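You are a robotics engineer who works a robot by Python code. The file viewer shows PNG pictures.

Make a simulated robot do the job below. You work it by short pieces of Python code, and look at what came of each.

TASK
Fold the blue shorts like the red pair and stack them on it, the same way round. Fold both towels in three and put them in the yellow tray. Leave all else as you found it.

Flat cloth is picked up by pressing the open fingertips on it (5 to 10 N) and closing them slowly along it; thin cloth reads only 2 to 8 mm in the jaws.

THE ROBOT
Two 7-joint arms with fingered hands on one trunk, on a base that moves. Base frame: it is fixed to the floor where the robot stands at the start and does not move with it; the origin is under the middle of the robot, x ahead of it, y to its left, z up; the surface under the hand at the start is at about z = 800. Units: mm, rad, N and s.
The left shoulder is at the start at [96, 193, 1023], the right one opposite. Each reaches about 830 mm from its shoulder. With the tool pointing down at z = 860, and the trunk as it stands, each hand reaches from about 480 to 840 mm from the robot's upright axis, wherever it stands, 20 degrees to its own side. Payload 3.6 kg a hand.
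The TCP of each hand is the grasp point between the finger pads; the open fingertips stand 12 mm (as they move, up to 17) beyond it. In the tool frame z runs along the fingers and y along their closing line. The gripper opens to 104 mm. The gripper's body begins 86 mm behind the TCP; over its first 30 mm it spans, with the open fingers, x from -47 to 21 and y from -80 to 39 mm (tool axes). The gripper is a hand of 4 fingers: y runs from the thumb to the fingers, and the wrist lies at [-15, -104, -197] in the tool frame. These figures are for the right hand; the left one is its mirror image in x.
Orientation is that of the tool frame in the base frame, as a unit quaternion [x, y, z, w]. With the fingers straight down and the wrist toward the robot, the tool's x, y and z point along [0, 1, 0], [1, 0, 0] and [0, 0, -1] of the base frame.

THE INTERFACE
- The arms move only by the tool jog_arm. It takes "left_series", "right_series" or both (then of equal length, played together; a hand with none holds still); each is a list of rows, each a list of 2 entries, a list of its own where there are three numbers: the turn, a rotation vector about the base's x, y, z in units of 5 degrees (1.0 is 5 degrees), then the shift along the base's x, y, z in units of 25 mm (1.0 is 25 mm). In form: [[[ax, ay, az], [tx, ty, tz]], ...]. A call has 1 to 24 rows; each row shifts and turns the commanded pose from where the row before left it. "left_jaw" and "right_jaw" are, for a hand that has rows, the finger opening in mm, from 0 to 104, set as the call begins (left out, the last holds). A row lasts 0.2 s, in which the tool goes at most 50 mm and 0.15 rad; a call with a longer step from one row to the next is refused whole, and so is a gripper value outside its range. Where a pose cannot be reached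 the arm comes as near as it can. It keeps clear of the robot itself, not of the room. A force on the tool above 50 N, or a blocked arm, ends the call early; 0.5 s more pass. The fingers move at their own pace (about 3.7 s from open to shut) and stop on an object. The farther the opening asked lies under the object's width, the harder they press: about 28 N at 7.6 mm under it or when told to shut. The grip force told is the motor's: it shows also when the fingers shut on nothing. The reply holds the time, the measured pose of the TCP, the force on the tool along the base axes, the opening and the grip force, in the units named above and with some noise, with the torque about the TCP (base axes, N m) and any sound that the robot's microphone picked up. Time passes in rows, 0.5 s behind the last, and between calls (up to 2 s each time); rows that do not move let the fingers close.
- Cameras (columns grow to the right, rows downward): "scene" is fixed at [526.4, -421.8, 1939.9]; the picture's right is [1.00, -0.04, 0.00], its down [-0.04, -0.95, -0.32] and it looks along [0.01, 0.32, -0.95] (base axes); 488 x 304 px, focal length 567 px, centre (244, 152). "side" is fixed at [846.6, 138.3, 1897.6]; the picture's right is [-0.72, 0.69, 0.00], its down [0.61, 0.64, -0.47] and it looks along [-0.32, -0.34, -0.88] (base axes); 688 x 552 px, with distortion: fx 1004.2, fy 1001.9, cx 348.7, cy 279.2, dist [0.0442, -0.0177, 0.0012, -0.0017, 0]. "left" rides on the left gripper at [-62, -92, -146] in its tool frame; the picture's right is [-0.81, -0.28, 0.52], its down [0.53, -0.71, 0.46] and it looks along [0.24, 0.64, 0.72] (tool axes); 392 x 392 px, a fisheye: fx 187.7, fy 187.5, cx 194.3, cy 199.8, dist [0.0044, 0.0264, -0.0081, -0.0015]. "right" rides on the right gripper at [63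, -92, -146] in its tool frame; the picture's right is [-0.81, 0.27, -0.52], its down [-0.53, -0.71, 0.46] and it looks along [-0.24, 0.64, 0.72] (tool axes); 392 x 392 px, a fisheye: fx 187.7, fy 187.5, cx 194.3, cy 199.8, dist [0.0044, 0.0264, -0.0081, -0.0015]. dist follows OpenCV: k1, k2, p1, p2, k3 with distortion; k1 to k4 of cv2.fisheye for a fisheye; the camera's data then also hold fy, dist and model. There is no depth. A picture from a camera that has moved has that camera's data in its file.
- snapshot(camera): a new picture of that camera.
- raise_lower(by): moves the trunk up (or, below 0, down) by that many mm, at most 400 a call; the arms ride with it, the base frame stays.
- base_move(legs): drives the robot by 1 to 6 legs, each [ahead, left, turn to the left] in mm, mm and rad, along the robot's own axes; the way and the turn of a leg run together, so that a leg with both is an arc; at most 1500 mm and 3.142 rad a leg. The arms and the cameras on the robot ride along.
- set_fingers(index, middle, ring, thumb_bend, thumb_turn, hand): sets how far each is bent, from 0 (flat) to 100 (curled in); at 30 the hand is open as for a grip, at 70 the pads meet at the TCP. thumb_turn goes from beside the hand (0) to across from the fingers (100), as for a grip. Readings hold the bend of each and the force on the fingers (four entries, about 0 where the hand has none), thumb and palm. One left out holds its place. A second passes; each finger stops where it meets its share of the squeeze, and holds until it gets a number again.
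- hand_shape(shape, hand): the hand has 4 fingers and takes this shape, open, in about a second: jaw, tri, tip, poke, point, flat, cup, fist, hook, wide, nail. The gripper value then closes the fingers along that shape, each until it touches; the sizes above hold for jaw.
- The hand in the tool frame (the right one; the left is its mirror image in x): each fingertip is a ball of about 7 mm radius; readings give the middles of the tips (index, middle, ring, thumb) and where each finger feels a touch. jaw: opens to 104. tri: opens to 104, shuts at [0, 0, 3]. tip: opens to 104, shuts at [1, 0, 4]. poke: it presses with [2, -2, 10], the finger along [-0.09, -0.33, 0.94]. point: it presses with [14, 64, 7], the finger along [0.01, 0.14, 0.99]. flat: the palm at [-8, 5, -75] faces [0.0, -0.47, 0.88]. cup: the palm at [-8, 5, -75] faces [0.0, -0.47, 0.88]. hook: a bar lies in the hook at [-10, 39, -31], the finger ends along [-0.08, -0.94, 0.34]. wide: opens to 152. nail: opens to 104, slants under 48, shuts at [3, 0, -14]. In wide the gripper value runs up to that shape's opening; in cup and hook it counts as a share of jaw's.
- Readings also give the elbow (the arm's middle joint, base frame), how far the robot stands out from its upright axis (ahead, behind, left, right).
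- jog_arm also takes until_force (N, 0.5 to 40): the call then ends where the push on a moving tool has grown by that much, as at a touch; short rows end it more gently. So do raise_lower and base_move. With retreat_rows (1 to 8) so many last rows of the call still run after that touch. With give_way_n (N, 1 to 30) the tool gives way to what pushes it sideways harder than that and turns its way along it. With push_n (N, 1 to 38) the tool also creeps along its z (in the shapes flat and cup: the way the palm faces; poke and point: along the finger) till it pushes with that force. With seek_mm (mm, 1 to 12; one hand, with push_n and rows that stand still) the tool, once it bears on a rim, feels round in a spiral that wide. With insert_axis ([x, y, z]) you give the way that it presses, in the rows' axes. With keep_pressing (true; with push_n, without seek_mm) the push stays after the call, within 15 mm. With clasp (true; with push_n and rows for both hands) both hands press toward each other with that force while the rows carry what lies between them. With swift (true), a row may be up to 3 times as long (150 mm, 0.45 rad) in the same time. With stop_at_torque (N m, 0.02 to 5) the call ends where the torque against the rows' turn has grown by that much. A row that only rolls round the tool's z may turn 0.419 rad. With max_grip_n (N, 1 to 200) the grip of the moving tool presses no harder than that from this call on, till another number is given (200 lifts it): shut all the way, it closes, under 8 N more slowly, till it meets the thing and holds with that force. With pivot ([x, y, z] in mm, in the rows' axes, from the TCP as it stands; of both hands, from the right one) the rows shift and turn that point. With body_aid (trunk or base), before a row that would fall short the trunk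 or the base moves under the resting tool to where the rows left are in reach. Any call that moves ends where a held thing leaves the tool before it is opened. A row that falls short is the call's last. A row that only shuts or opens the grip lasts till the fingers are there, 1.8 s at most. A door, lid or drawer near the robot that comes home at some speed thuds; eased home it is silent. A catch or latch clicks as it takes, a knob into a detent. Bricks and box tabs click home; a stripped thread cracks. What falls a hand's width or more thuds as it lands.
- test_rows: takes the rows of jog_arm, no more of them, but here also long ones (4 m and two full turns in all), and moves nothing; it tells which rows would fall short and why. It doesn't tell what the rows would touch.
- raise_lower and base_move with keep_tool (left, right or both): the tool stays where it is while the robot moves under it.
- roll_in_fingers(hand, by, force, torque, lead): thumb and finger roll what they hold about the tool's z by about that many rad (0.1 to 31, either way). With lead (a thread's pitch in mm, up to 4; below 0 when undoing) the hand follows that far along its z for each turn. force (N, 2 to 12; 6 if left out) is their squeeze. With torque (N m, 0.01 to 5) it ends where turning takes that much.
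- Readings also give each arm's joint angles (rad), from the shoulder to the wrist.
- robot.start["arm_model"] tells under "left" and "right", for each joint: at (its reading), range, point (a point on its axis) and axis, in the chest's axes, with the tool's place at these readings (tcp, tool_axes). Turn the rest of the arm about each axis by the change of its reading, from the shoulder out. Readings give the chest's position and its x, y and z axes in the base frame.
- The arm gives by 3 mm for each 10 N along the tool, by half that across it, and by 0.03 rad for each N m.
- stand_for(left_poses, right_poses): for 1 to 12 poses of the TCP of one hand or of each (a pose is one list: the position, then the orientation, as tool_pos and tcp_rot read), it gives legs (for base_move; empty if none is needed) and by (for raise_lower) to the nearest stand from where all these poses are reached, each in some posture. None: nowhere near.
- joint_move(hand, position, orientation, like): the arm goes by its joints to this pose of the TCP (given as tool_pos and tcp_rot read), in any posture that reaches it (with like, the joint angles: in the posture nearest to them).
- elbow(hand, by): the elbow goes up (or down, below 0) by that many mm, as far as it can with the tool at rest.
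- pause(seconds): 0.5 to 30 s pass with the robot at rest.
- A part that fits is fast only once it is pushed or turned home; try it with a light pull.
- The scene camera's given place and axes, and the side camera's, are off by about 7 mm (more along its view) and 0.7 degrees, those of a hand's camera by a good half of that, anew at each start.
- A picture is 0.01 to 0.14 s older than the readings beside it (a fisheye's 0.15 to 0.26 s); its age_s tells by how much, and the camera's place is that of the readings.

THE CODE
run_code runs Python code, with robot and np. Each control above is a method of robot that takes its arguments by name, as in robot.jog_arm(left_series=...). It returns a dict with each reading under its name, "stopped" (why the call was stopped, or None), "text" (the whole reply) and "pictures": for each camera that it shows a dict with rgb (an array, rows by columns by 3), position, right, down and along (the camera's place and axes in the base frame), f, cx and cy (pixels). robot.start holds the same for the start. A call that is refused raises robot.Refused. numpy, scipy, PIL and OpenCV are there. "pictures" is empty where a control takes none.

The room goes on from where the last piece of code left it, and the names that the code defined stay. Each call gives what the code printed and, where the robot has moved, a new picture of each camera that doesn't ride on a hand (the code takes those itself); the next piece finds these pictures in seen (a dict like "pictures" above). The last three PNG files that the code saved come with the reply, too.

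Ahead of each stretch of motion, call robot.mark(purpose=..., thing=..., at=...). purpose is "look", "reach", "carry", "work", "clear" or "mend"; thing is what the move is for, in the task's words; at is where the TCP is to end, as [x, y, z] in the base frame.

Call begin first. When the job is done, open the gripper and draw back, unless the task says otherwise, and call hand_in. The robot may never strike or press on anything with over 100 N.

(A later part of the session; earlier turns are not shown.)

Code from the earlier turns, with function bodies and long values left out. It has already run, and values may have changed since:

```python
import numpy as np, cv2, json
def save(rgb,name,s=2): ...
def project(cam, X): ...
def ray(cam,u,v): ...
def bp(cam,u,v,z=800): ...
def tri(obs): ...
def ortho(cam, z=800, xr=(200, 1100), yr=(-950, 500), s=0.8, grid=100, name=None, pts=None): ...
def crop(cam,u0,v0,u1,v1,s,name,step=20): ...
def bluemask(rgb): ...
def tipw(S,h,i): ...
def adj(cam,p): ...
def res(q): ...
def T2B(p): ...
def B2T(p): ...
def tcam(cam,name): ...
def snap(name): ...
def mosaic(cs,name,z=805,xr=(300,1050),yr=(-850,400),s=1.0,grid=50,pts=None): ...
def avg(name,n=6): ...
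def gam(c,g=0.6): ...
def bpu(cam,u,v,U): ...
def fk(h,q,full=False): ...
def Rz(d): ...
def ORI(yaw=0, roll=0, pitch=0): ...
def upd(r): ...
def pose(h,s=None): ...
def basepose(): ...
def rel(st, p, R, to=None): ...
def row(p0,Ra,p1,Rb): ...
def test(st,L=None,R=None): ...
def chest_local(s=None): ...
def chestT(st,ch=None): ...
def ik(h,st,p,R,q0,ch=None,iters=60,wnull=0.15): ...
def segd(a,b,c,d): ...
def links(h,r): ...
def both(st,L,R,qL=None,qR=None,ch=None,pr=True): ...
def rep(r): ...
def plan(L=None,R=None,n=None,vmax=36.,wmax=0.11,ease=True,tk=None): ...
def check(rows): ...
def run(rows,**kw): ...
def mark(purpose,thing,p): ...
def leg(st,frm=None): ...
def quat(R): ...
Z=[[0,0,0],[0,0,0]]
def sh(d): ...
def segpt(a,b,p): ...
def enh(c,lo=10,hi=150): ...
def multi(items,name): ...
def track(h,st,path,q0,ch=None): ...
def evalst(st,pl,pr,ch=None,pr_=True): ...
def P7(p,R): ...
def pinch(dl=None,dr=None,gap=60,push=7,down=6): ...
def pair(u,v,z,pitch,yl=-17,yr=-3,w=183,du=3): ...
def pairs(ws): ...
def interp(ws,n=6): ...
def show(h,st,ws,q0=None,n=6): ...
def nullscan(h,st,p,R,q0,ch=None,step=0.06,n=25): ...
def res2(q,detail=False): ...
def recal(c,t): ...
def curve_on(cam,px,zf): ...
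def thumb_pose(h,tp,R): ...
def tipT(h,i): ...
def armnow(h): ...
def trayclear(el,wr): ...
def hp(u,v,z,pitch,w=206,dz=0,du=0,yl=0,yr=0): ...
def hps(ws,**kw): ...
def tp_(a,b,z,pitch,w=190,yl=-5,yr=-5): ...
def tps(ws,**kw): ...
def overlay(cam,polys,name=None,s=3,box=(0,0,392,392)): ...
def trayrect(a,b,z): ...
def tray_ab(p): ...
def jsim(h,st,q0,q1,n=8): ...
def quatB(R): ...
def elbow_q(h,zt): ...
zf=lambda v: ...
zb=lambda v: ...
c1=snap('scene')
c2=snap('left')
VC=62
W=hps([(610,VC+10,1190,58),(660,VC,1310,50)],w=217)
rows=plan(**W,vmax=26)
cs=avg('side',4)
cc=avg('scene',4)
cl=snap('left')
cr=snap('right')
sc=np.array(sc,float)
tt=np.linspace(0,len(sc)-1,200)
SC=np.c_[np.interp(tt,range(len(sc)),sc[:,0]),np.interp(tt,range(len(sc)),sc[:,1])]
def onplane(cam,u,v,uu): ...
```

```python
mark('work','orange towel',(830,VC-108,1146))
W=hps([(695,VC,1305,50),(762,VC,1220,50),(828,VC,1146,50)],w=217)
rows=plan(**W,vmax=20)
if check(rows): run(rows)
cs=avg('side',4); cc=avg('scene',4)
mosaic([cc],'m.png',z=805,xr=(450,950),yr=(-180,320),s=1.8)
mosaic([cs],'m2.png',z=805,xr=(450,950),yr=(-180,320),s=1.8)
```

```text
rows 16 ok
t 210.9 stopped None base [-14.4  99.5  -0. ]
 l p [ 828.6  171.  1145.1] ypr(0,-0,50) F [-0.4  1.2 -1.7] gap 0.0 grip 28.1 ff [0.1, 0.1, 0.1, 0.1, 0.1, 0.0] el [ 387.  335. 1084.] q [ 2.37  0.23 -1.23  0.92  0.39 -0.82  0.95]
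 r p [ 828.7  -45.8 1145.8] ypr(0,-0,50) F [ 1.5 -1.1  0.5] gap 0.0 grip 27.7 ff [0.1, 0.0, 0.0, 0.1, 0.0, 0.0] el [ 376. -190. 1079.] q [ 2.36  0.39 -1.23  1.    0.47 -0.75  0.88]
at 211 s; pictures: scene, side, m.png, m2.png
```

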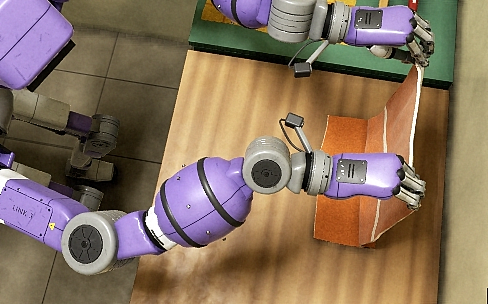

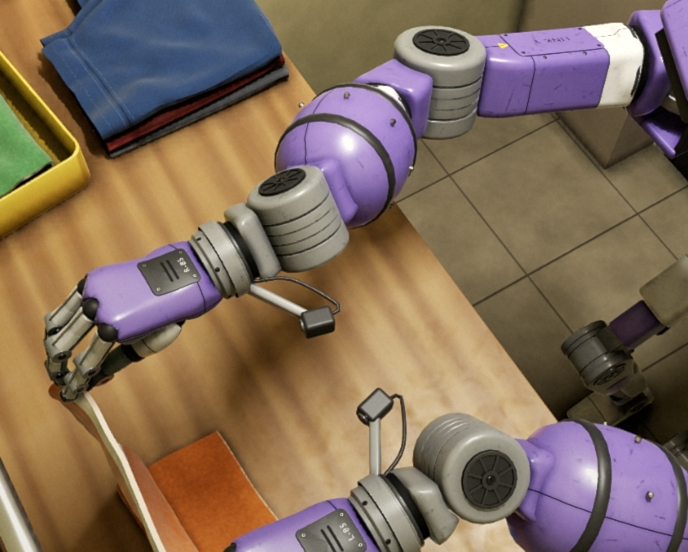

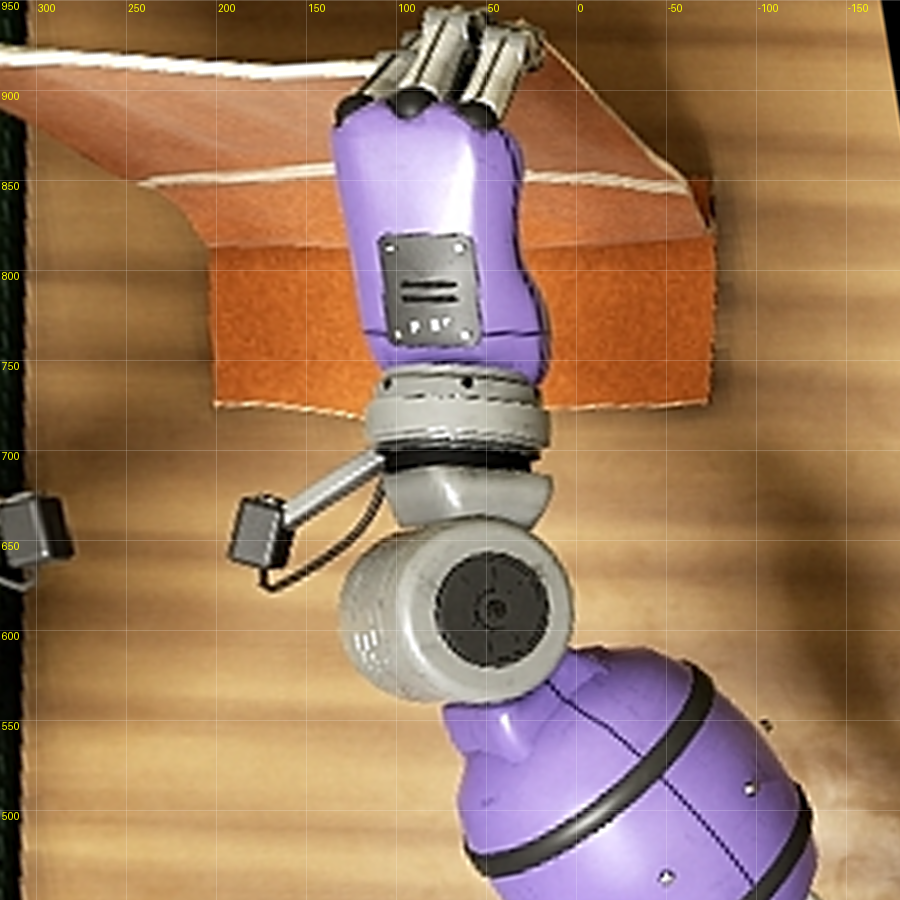

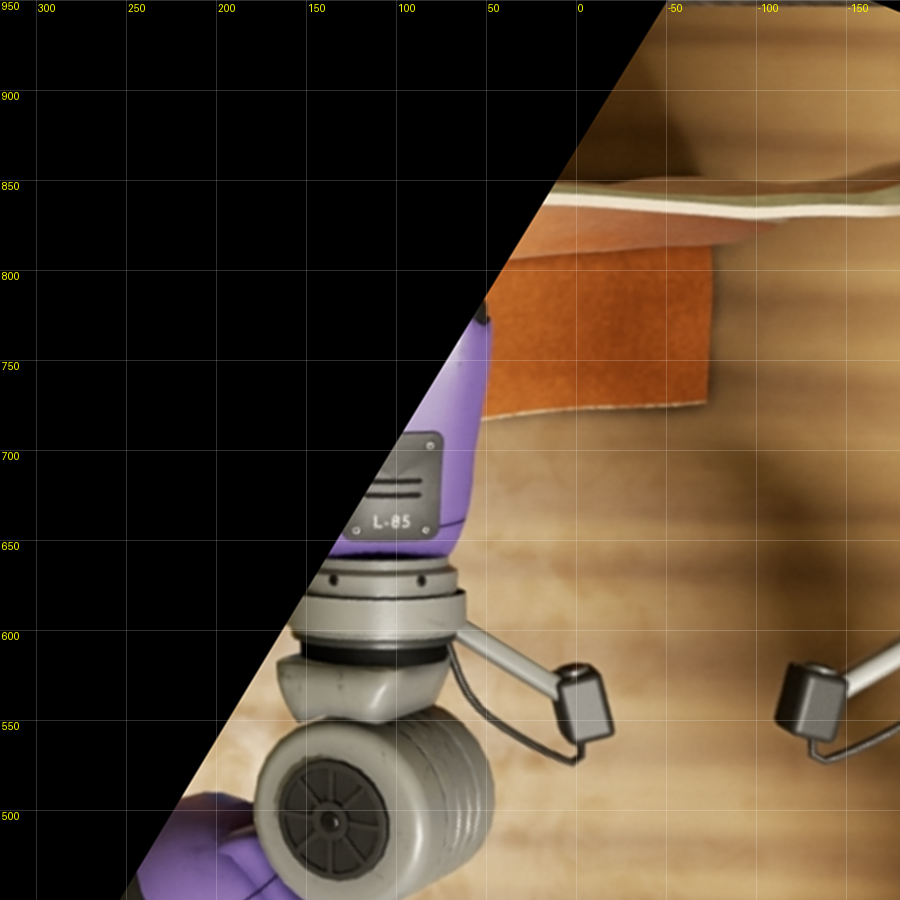

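```python
W=hps([(840,VC,1192,58),(869,VC,1148,62)],w=217)
rows=plan(**W,vmax=14)
mark('mend','orange towel',(869,VC-108,1148))
if check(rows): 
    run(rows)
    cs=avg('side',4); cc=avg('scene',4)
    mosaic([cc],'m.png',z=805,xr=(550,1000),yr=(-180,320),s=1.8)
    mosaic([cs],'m2.png',z=805,xr=(550,1000),yr=(-180,320),s=1.8)
```

```text
rows 10 ok
t 213.5 stopped None base [-14.4  99.5  -0. ]
 l p [ 869.1  169.7 1148.2] ypr(-0,0,62) F [-0.7  1.5 -1.7] gap 0.0 grip 27.8 ff [0.1, 0.0, 0.1, 0.0, 0.0, 0.0] el [ 393.  300. 1069.] q [ 2.33  0.12 -1.24  0.66  0.   -0.54  1.24]
 r p [ 868.7  -47.1 1148. ] ypr(-0,0,62) F [ 1.3 -1.4  0.6] gap 0.0 grip 28.0 ff [0.1, 0.0, 0.0, 0.1, 0.0, 0.1] el [ 388. -158. 1059.] q [ 2.29  0.29 -1.18  0.78  0.09 -0.48  1.12]
at 214 s; pictures: scene, side, m.png, m2.png
```

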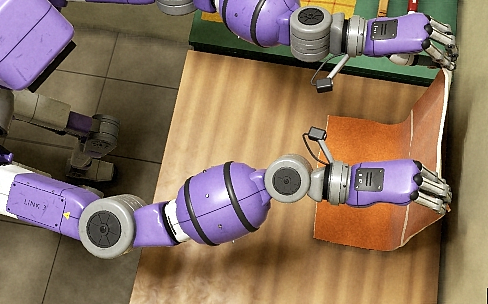

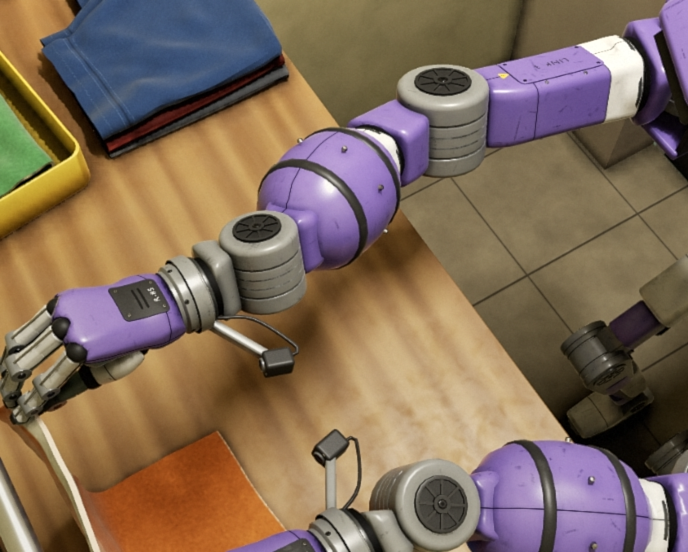

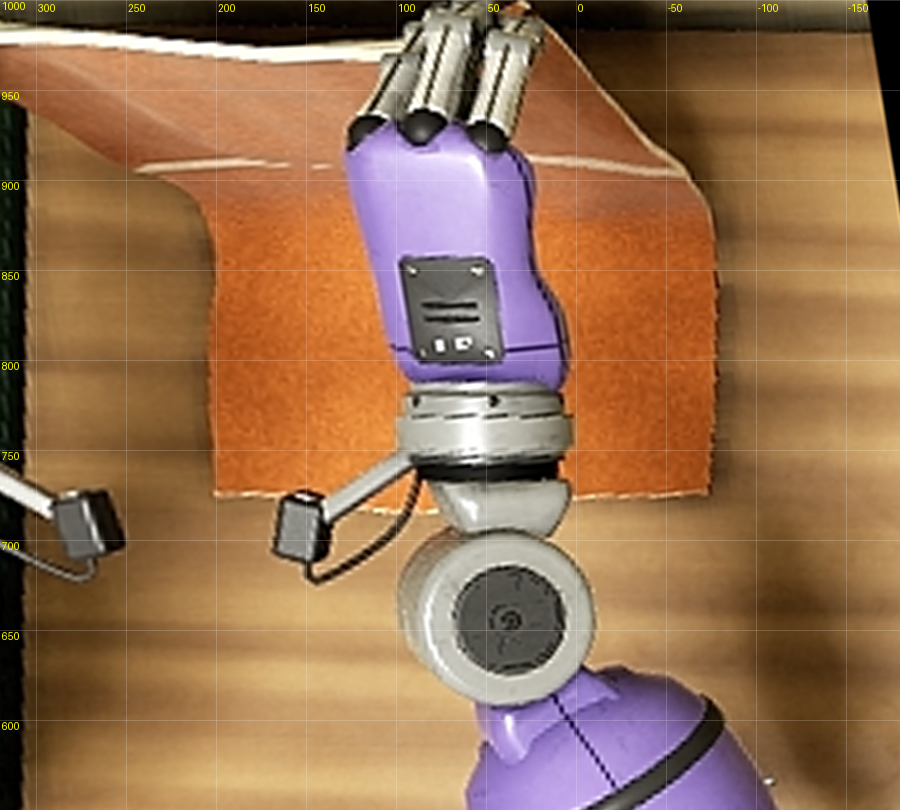

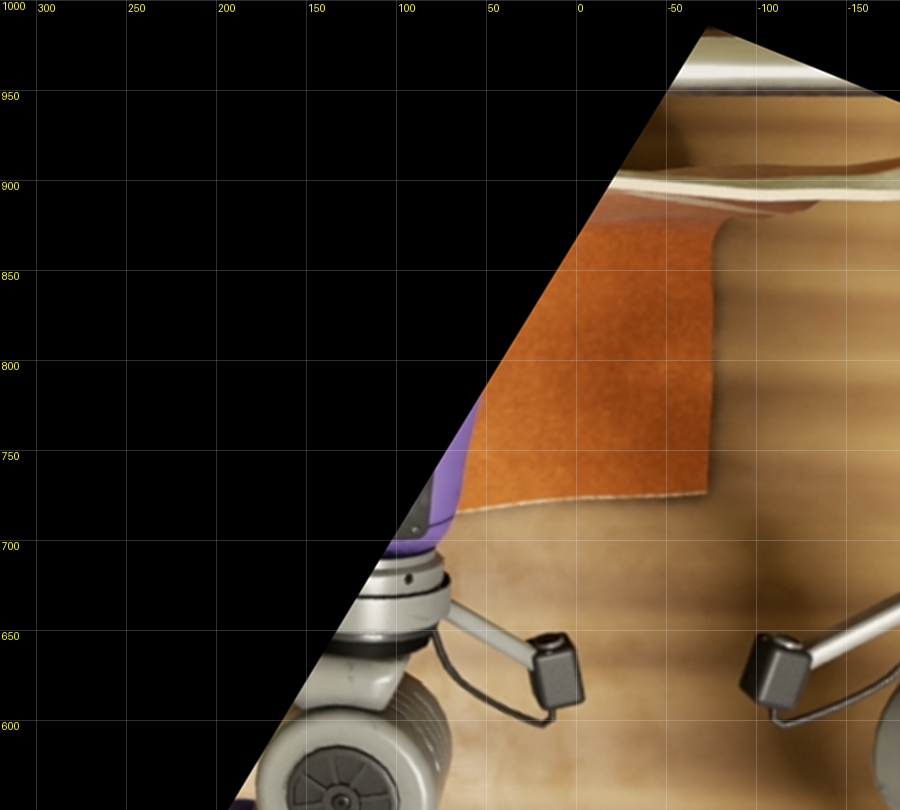

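```python
mark('work','orange towel',(572,VC-108,832))
W=hps([(728,VC,1005,45),(626,VC,897,34),(572,VC,832,30)],w=217)
rows=plan(**W,vmax=24)
if check(rows): run(rows)
cs=avg('side',4); cc=avg('scene',4)
mosaic([cc],'m.png',z=808,xr=(480,950),yr=(-180,320),s=2)
```

```text
rows 23 ok
t 218.8 stopped None base [-14.4  99.5  -0. ]
 l p [571.4 171.3 832.5] ypr(0,0,30) F [ 0.   0.4 -0.9] gap 0.0 grip 28.0 ff [0.1, 0.1, 0.0, 0.0, 0.0, 0.0] el [324. 468. 933.] q [ 1.83  0.7  -1.42  2.2   0.12 -1.52  1.44]
 r p [571.9 -46.9 832.6] ypr(0,0,30) F [ 1.2 -0.7  0.4] gap 0.0 grip 27.8 ff [0.0, 0.1, 0.1, 0.1, 0.0, 0.0] el [ 273. -330.  943.] q [ 1.78  0.94 -1.35  2.26  0.15 -1.32  1.4 ]
at 219 s; pictures: scene, side, m.png
```

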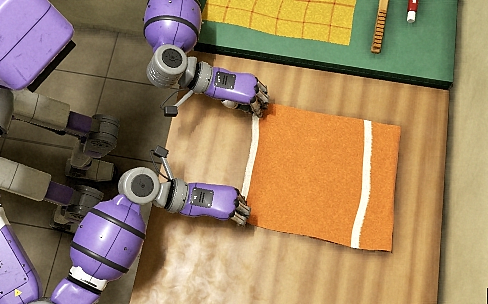

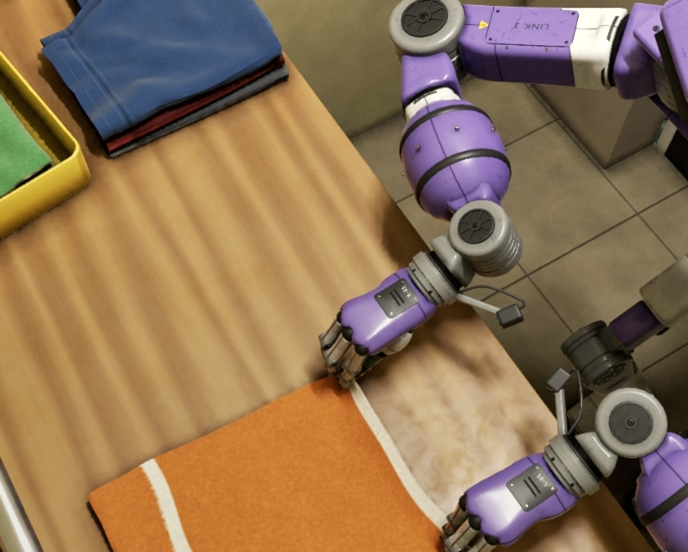

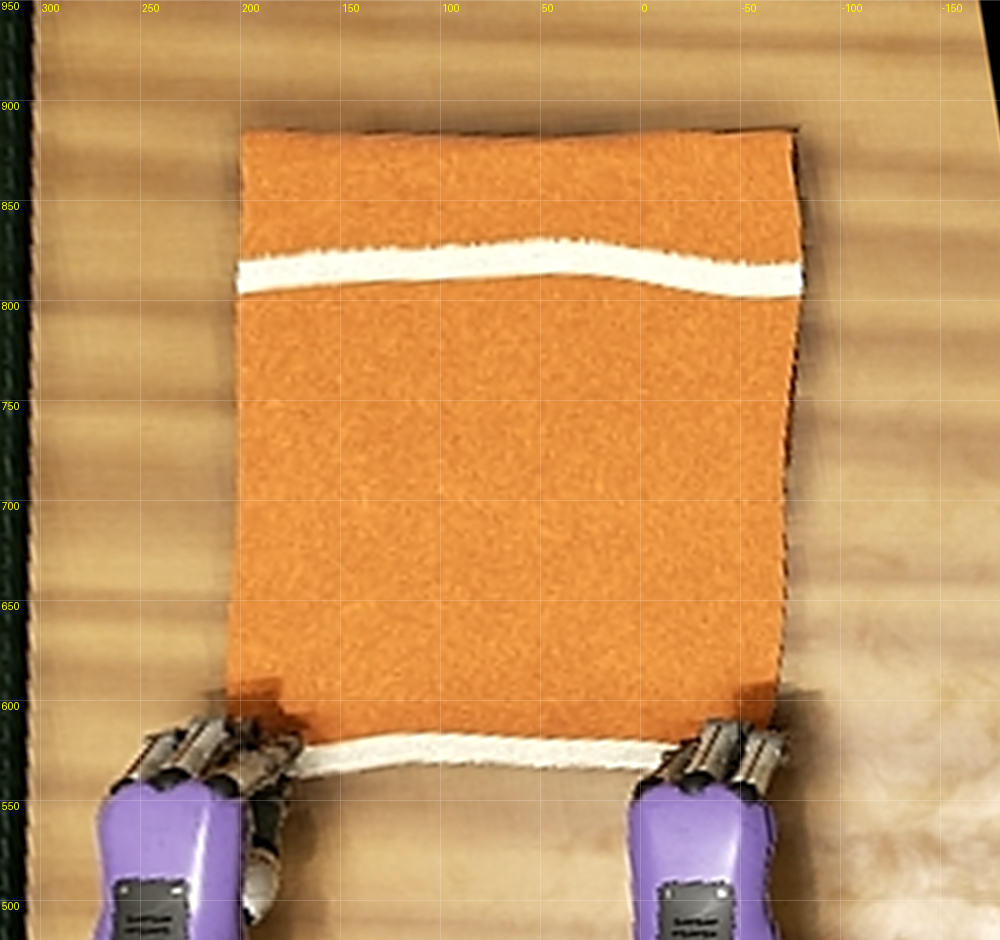

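```python
mark('clear','orange towel',(556,VC-108,868))
W=hps([(566,VC,846,30),(556,VC,868,27)],w=217)
rows=plan(**W,n=8,ease=False)
run(rows,left_jaw=66,right_jaw=66)
mark('reach','orange towel',(721,-30,830))
W=hps([(635,64,880,12),(721,65,850,0),(721,65,830,0)],w=190,du=0,yl=-8,yr=-5)
rows=plan(**W,vmax=30)
if check(rows): run(rows)
cc=avg('scene',4)
mosaic([cc],'m.png',z=808,xr=(480,950),yr=(-180,320),s=2)
```

```text
t 221.0 stopped None base [-14.4  99.5  -0. ]
 l p [556.4 170.  868.3] ypr(0,-0,27) F [-0.2  0.5 -0.9] gap 64.7 grip 0.0 ff [0.0, 0.1, 0.0, 0.0, 0.1, 0.0] el [331. 468. 954.] q [ 1.92  0.7  -1.35  2.26  0.3  -1.6   1.41]
 r p [556.2 -46.6 867.6] ypr(-0,-0,27) F [ 0.9 -0.9  0.2] gap 66.6 grip 0.0 ff [0.0, 0.0, 0.0, 0.0, 0.1, 0.0] el [ 279. -332.  965.] q [ 1.88  0.95 -1.31  2.32  0.34 -1.42  1.36]
rows 9 ok
t 223.3 stopped None base [-14.4  99.5  -0. ]
 l p [720.6 160.  829.7] ypr(-8,-0,0) F [-0.3 -0.2  0.1] gap 64.7 grip 0.0 ff [0.0, 0.0, 0.1, 0.0, 0.0, 0.1] el [386. 357. 986.] q [ 2.06  0.3  -1.25  1.07  0.94 -1.2   0.61]
 r p [720.6 -30.  830.2] ypr(-5,0,-0) F [-0.1 -0.  -0.2] gap 66.6 grip 0.0 ff [0.0, 0.0, 0.1, 0.0, 0.1, 0.0] el [ 378. -194.  985.] q [ 2.05  0.41 -1.24  1.14  0.88 -1.28  0.79]
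at 223 s; pictures: scene, side, m.png
```

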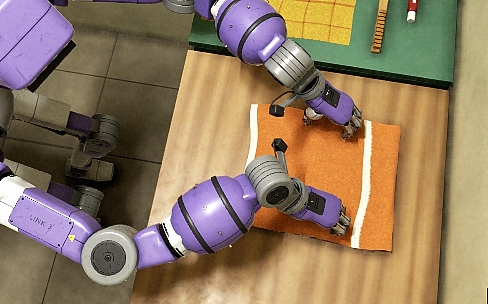

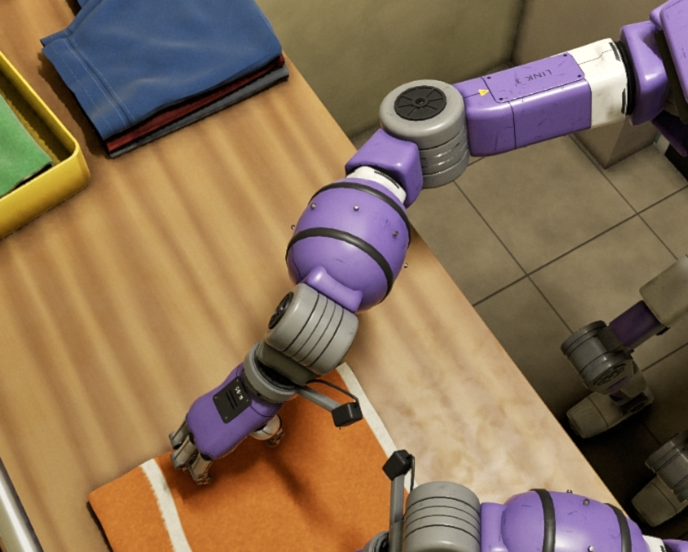

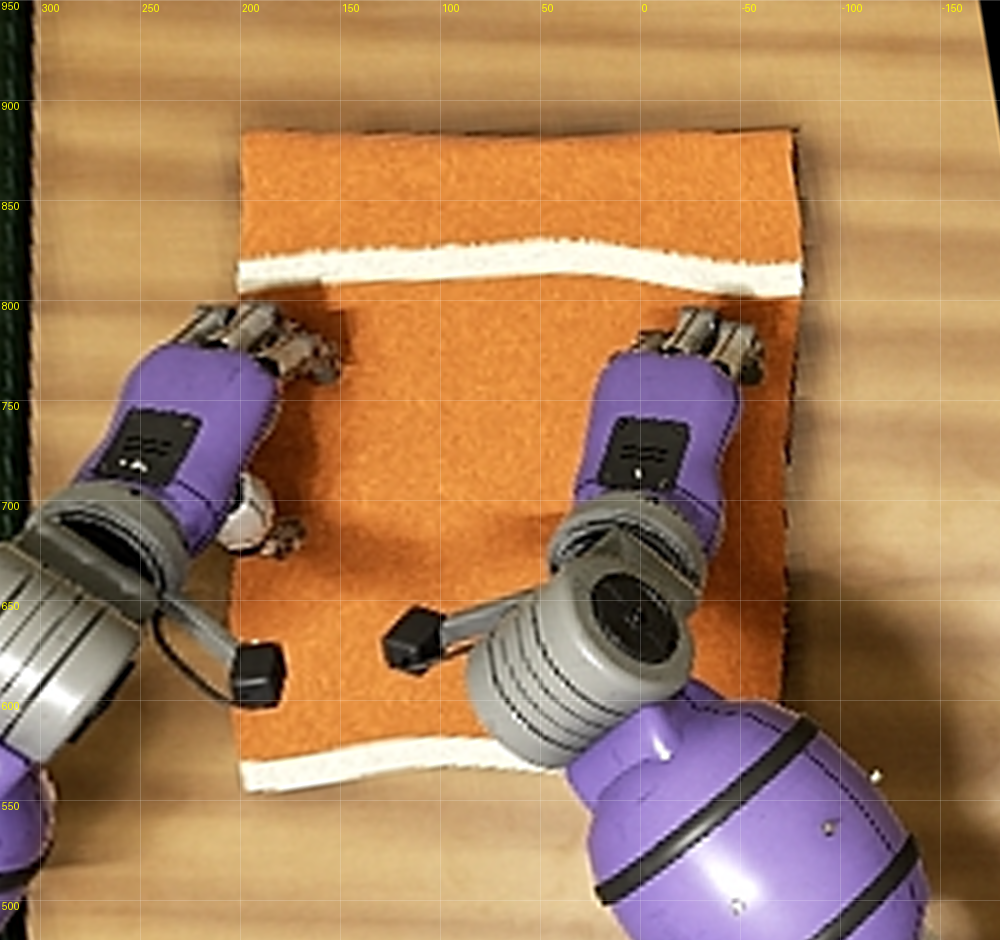

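```python
mark('reach','orange towel',(719,-30,815))
rs=[sh((-1,0,-7)),sh((-0.5,0,-4))]+[Z]*4
rep(robot.jog_arm(left_series=rs,right_series=rs,push_n=7))
rep(robot.jog_arm(left_series=[Z]*12,right_series=[Z]*12,left_jaw=0,right_jaw=0,push_n=7))
cc=avg('scene',4); cl=snap('left'); cr=snap('right')
mosaic([cc],'m.png',z=808,xr=(480,950),yr=(-180,320),s=2)
multi([(cl,(0,0,392,392),2,50),(cr,(0,0,392,392),2,50)],'hands.png')
```

```text
t 224.9 stopped None base [-14.4  99.5  -0. ]
 l p [720.3 159.5 815.2] ypr(-8,-0,1) F [0.8 0.2 6.7] gap 65.1 grip 0.1 ff [0.0, 0.0, 0.1, 0.0, 0.0, 0.0] el [385. 359. 976.] q [ 2.03  0.31 -1.25  1.09  0.92 -1.17  0.64]
 r p [719.7 -29.9 816.7] ypr(-5,0,1) F [ 1.2 -0.8  7.1] gap 66.8 grip 0.0 ff [0.0, 0.1, 0.0, 0.1, 0.0, 0.1] el [ 375. -197.  976.] q [ 2.02  0.42 -1.24  1.16  0.84 -1.25  0.82]
t 230.5 stopped None base [-14.4  99.5  -0. ]
 l p [718.9 158.9 816.9] ypr(-8,-0,1) F [-1.2 -1.2  7. ] gap 2.1 grip 27.5 ff [0.0, 0.0, 0.1, 0.0, 0.1, 0.0] el [385. 359. 977.] q [ 2.03  0.31 -1.25  1.09  0.92 -1.18  0.63]
 r p [718.8 -29.4 816.7] ypr(-5,0,0) F [-0.3  0.6  7.1] gap 2.9 grip 28.3 ff [0.0, 0.1, 0.1, 0.0, 0.0, 0.0] el [ 376. -196.  976.] q [ 2.02  0.42 -1.24  1.16  0.85 -1.26  0.81]
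at 231 s; pictures: scene, side, m.png, _t.png, hands.png
```

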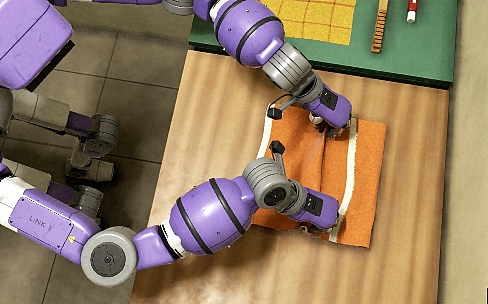

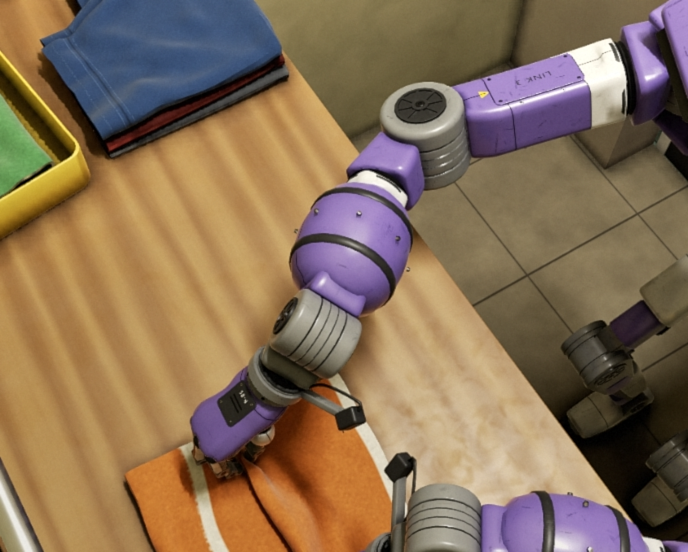

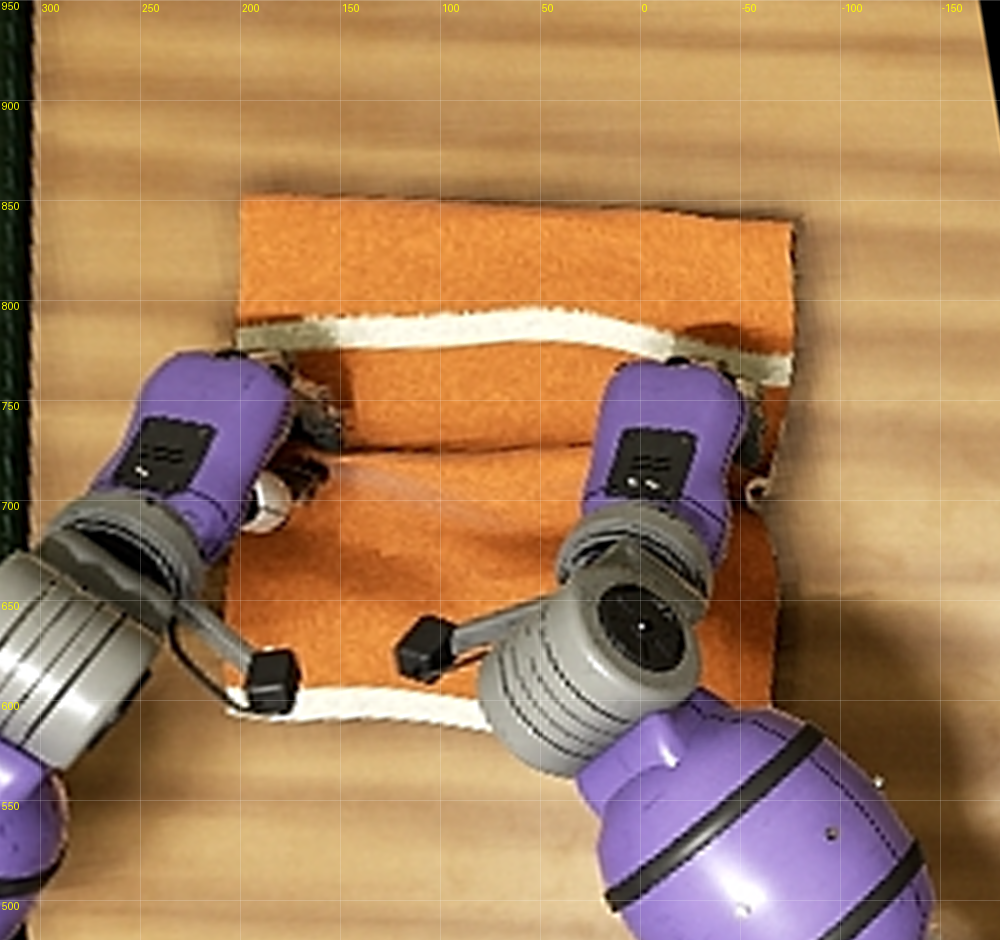

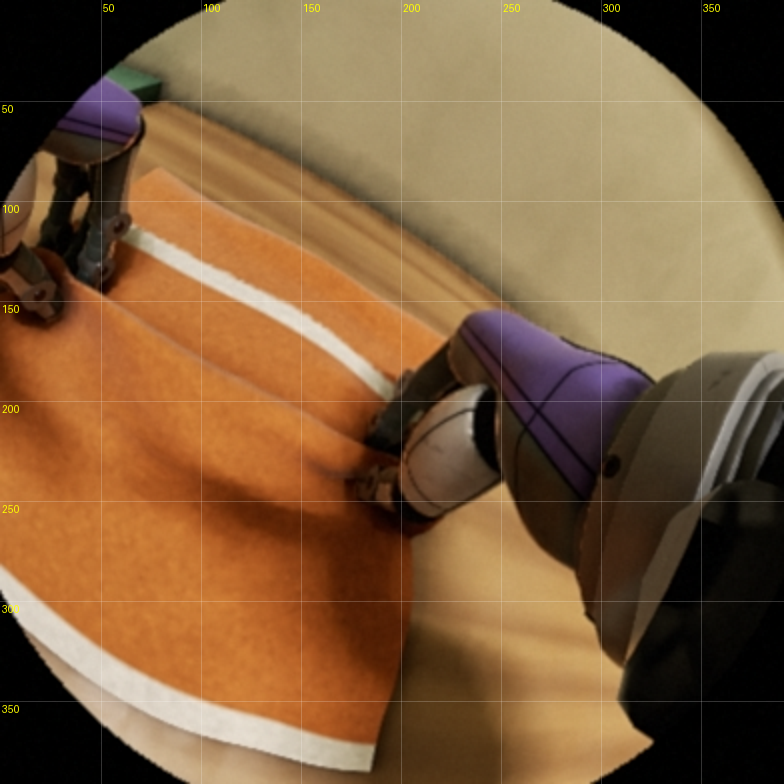

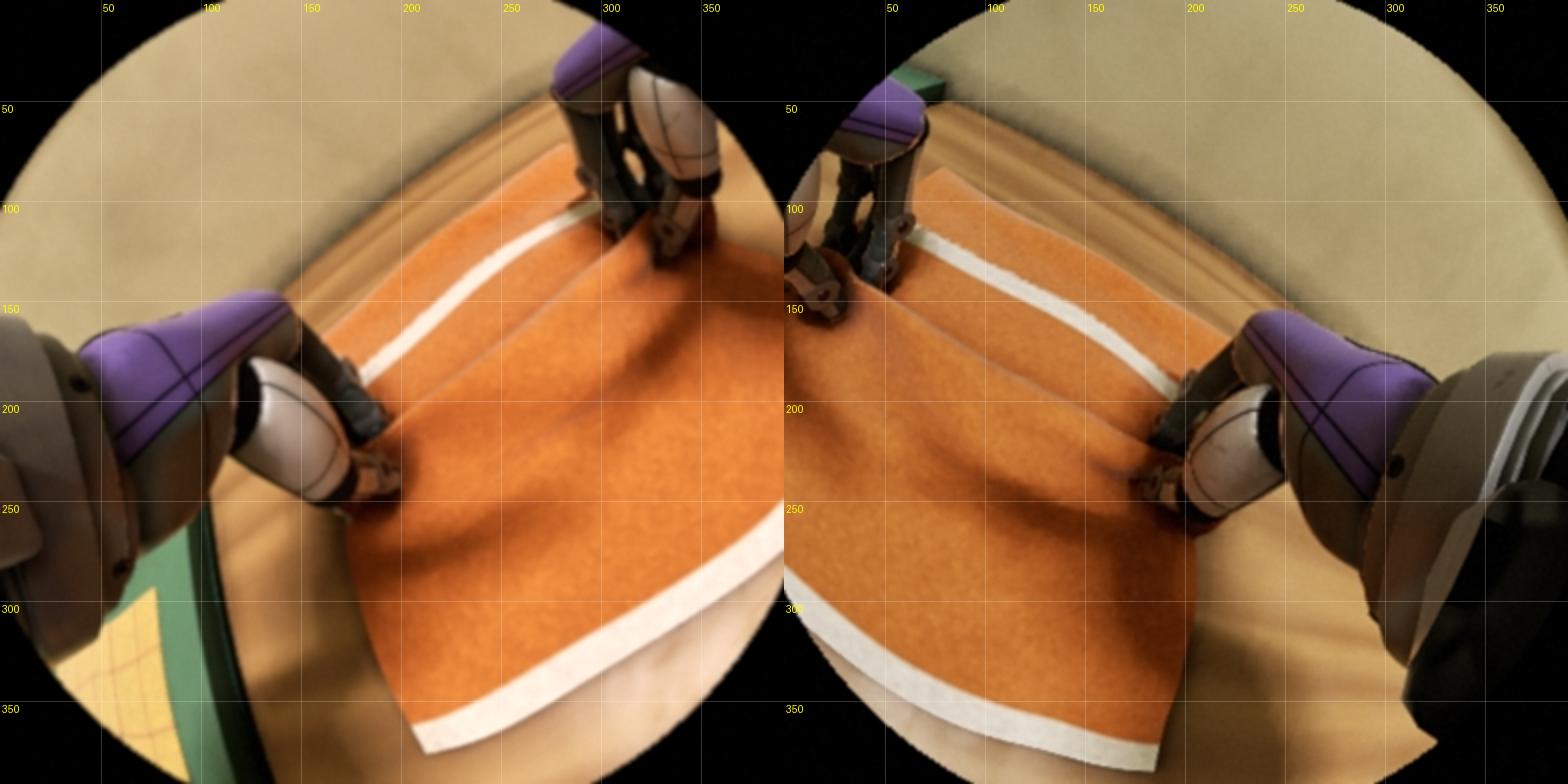

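```python
mark('carry','orange towel',(692,-40,1066))
W=hps([(719,65,862,0),(712,62,960,8),(690,54,1066,20)],w=187,du=0,yl=-8,yr=-5)
rows=plan(**W,vmax=18)
if check(rows): run(rows)
cs=avg('side',4); cc=avg('scene',4); cl=snap('left'); cr=snap('right')
multi([(cc,(260,40,380,260),4,20),(cs,(160,300,440,552),3,20)],'a.png')
multi([(cl,(0,0,392,392),2,50),(cr,(0,0,392,392),2,50)],'hands.png')
```

```text
rows 18 ok
t 234.6 stopped None base [-14.5  99.5  -0. ]
 l p [ 690.4  148.5 1061.8] ypr(-8,0,20) F [ 0.  0. -1.] gap 1.9 grip 28.4 ff [0.0, 0.0, 0.1, 0.0, 0.0, 0.0] el [ 377.  387. 1072.] q [ 2.33  0.4  -1.12  1.4   0.87 -1.39  0.77]
 r p [ 689.6  -39.8 1060.7] ypr(-5,0,19) F [ 0.6 -0.5 -0.2] gap 0.2 grip 27.8 ff [0.0, 0.1, 0.0, 0.1, 0.0, 0.0] el [ 361. -232. 1069.] q [ 2.33  0.54 -1.12  1.47  0.82 -1.49  0.87]
at 235 s; pictures: scene, side, a.png, _t.png, hands.png
```

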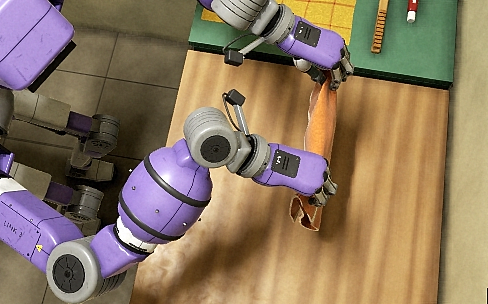

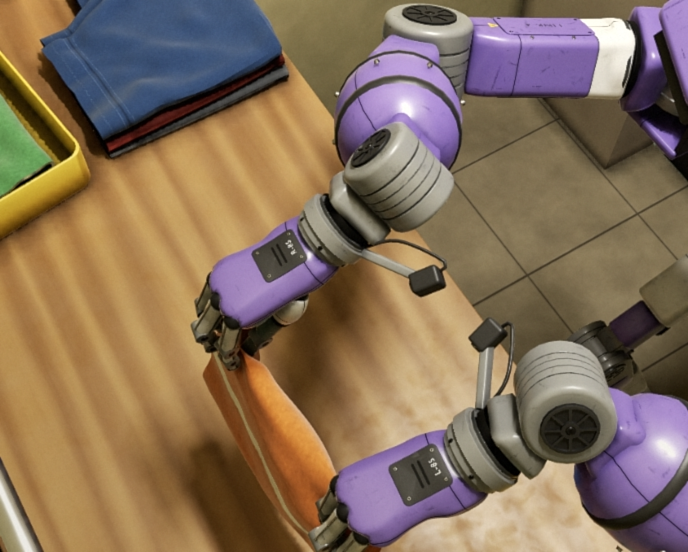

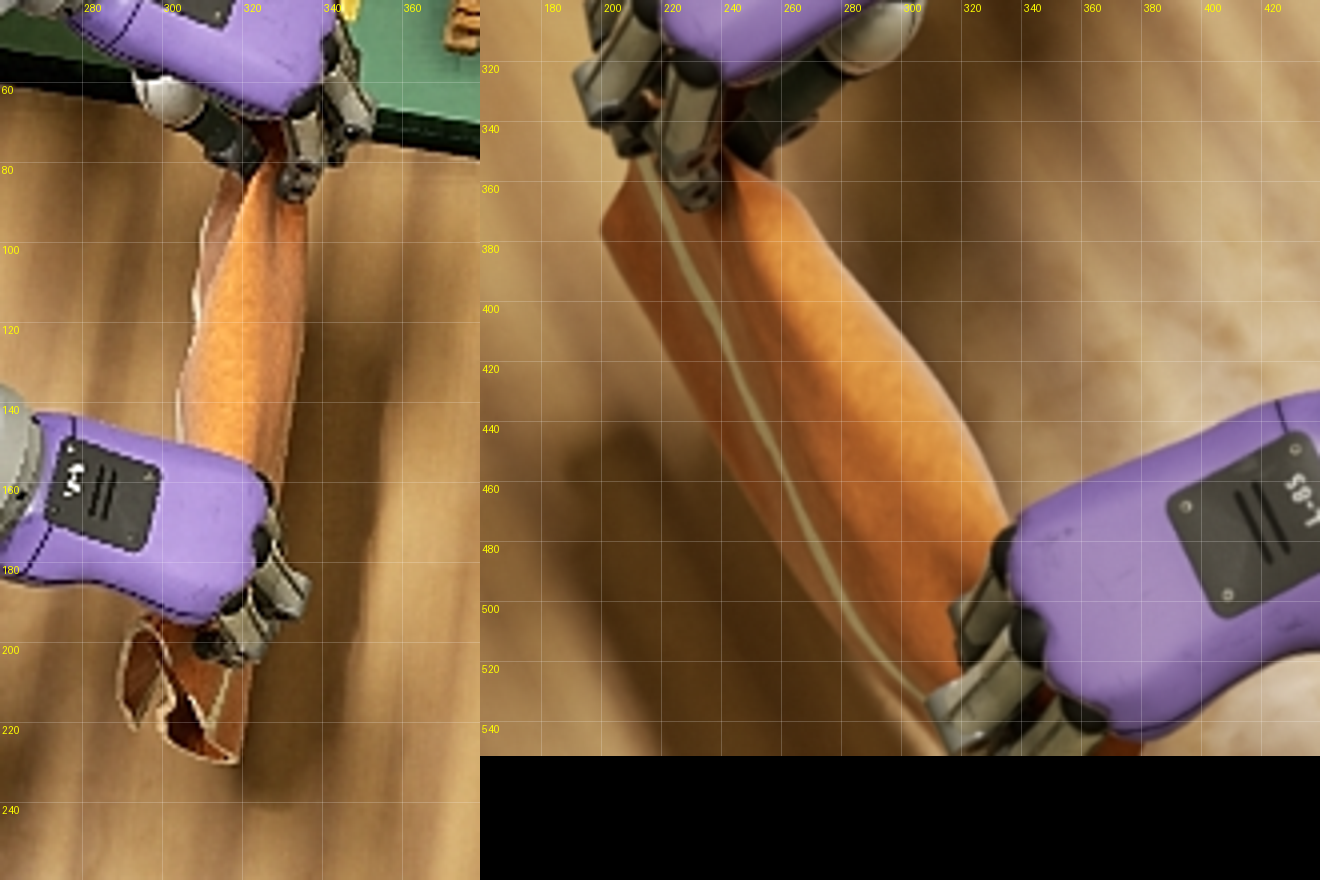

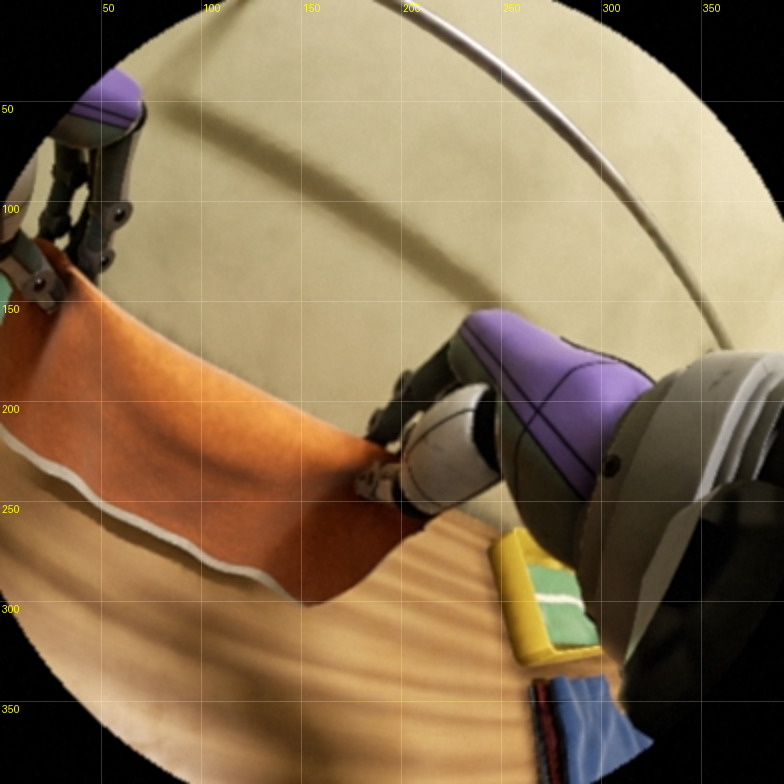

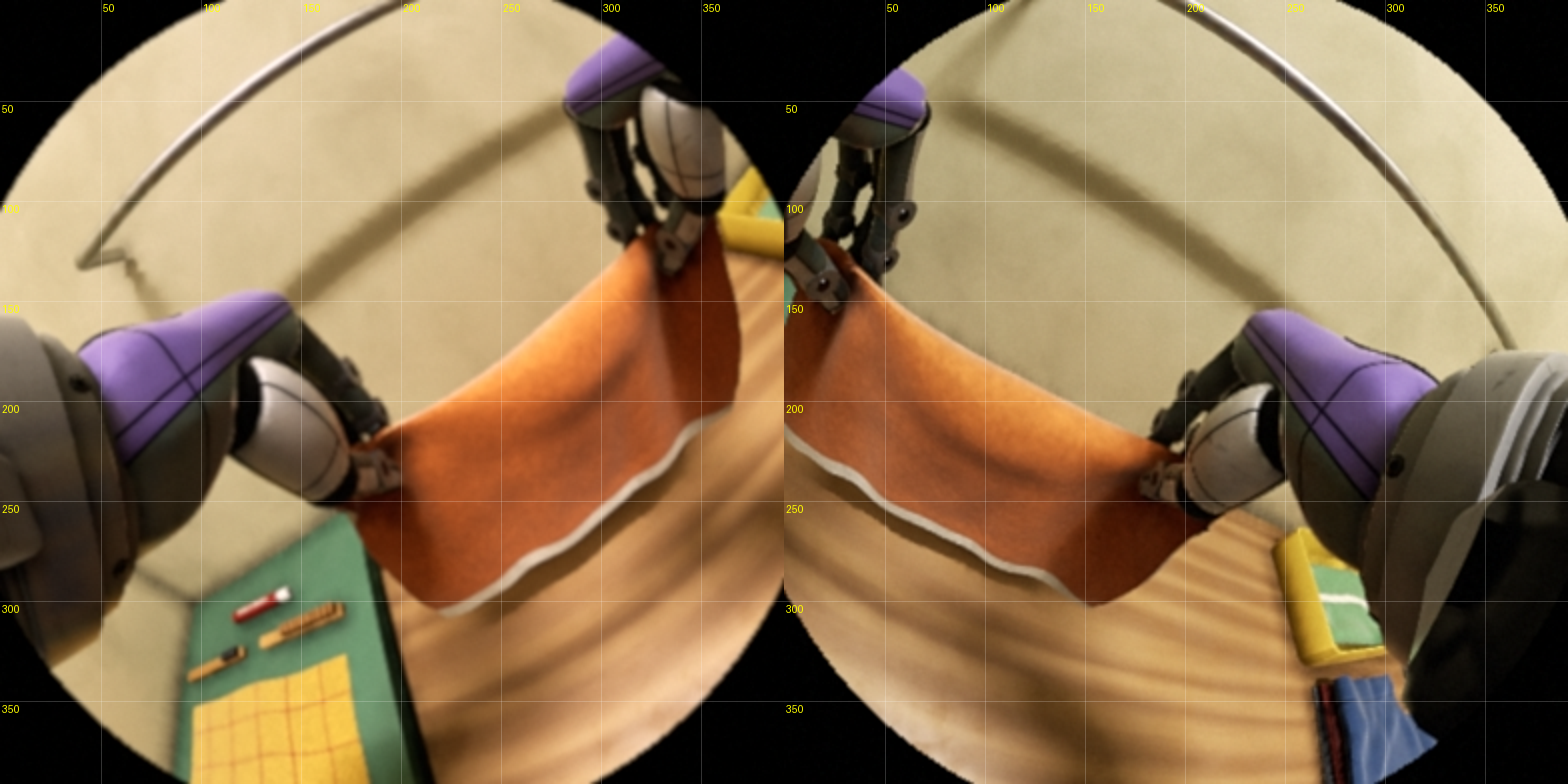

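```python
print(tri([(cl,364,203),(cr,152,303)]))
mark('carry','orange towel',tp_(-52,0,856,0,w=187)[1][0])
rep(robot.base_move(legs=[leg((193,-255,-17))]))
T=tps([(56,4,1052,23),(66,2,1008,25)],w=187,yl=-2,yr=2)
rows=plan(**T,vmax=20,wmax=0.07)
if check(rows): run(rows)
cl=avg('left',3); cr=avg('right',3)
multi([(gam(cl,.8),(0,0,392,392),2,50),(gam(cr,.8),(0,0,392,392),2,50)],'hands.png')
```

```text
(array([673. , -66.8, 914.4]), array([1.1, 1.1]))
t 238.3 stopped None base [ 198.4 -258.4  -16.8]
 l p [ 886.7 -411.6 1061.7] ypr(-25,0,20) F [-0.1  0.3 -1. ] gap 1.7 grip 28.6 ff [0.0, 0.0, 0.0, 0.0, 0.0, 0.0] el [ 655.  -94. 1072.] q [ 2.33  0.4  -1.12  1.4   0.87 -1.39  0.77]
 r p [ 832.  -591.8 1061.3] ypr(-22,-0,20) F [ 0.7 -0.6 -0.2] gap 0.2 grip 28.2 ff [0.1, 0.1, 0.0, 0.0, 0.0, 0.0] el [ 462. -682. 1069.] q [ 2.33  0.54 -1.12  1.47  0.81 -1.49  0.87]
rows 11 ok
t 240.9 stopped None base [ 198.6 -258.7  -16.8]
 l p [ 888.6 -515.5 1007.7] ypr(-2,-0,25) F [-0.4  0.6 -1.1] gap 1.7 grip 28.1 ff [0.0, 0.2, 0.0, 0.0, 0.0, 0.0] el [ 626. -223. 1090.] q [ 2.42 -0.02 -1.49  1.04  0.68 -1.45  1.31]
 r p [ 915.4 -700.3 1008.4] ypr(2,0,25) F [ 0.6 -0.6  0.1] gap 0.4 grip 27.7 ff [0.1, 0.1, 0.0, 0.1, 0.0, 0.1] el [ 474. -674. 1037.] q [ 2.2   0.49 -0.95  0.8   1.24 -0.92 -0.13]
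at 241 s; pictures: scene, side, _t.png, hands.png
```

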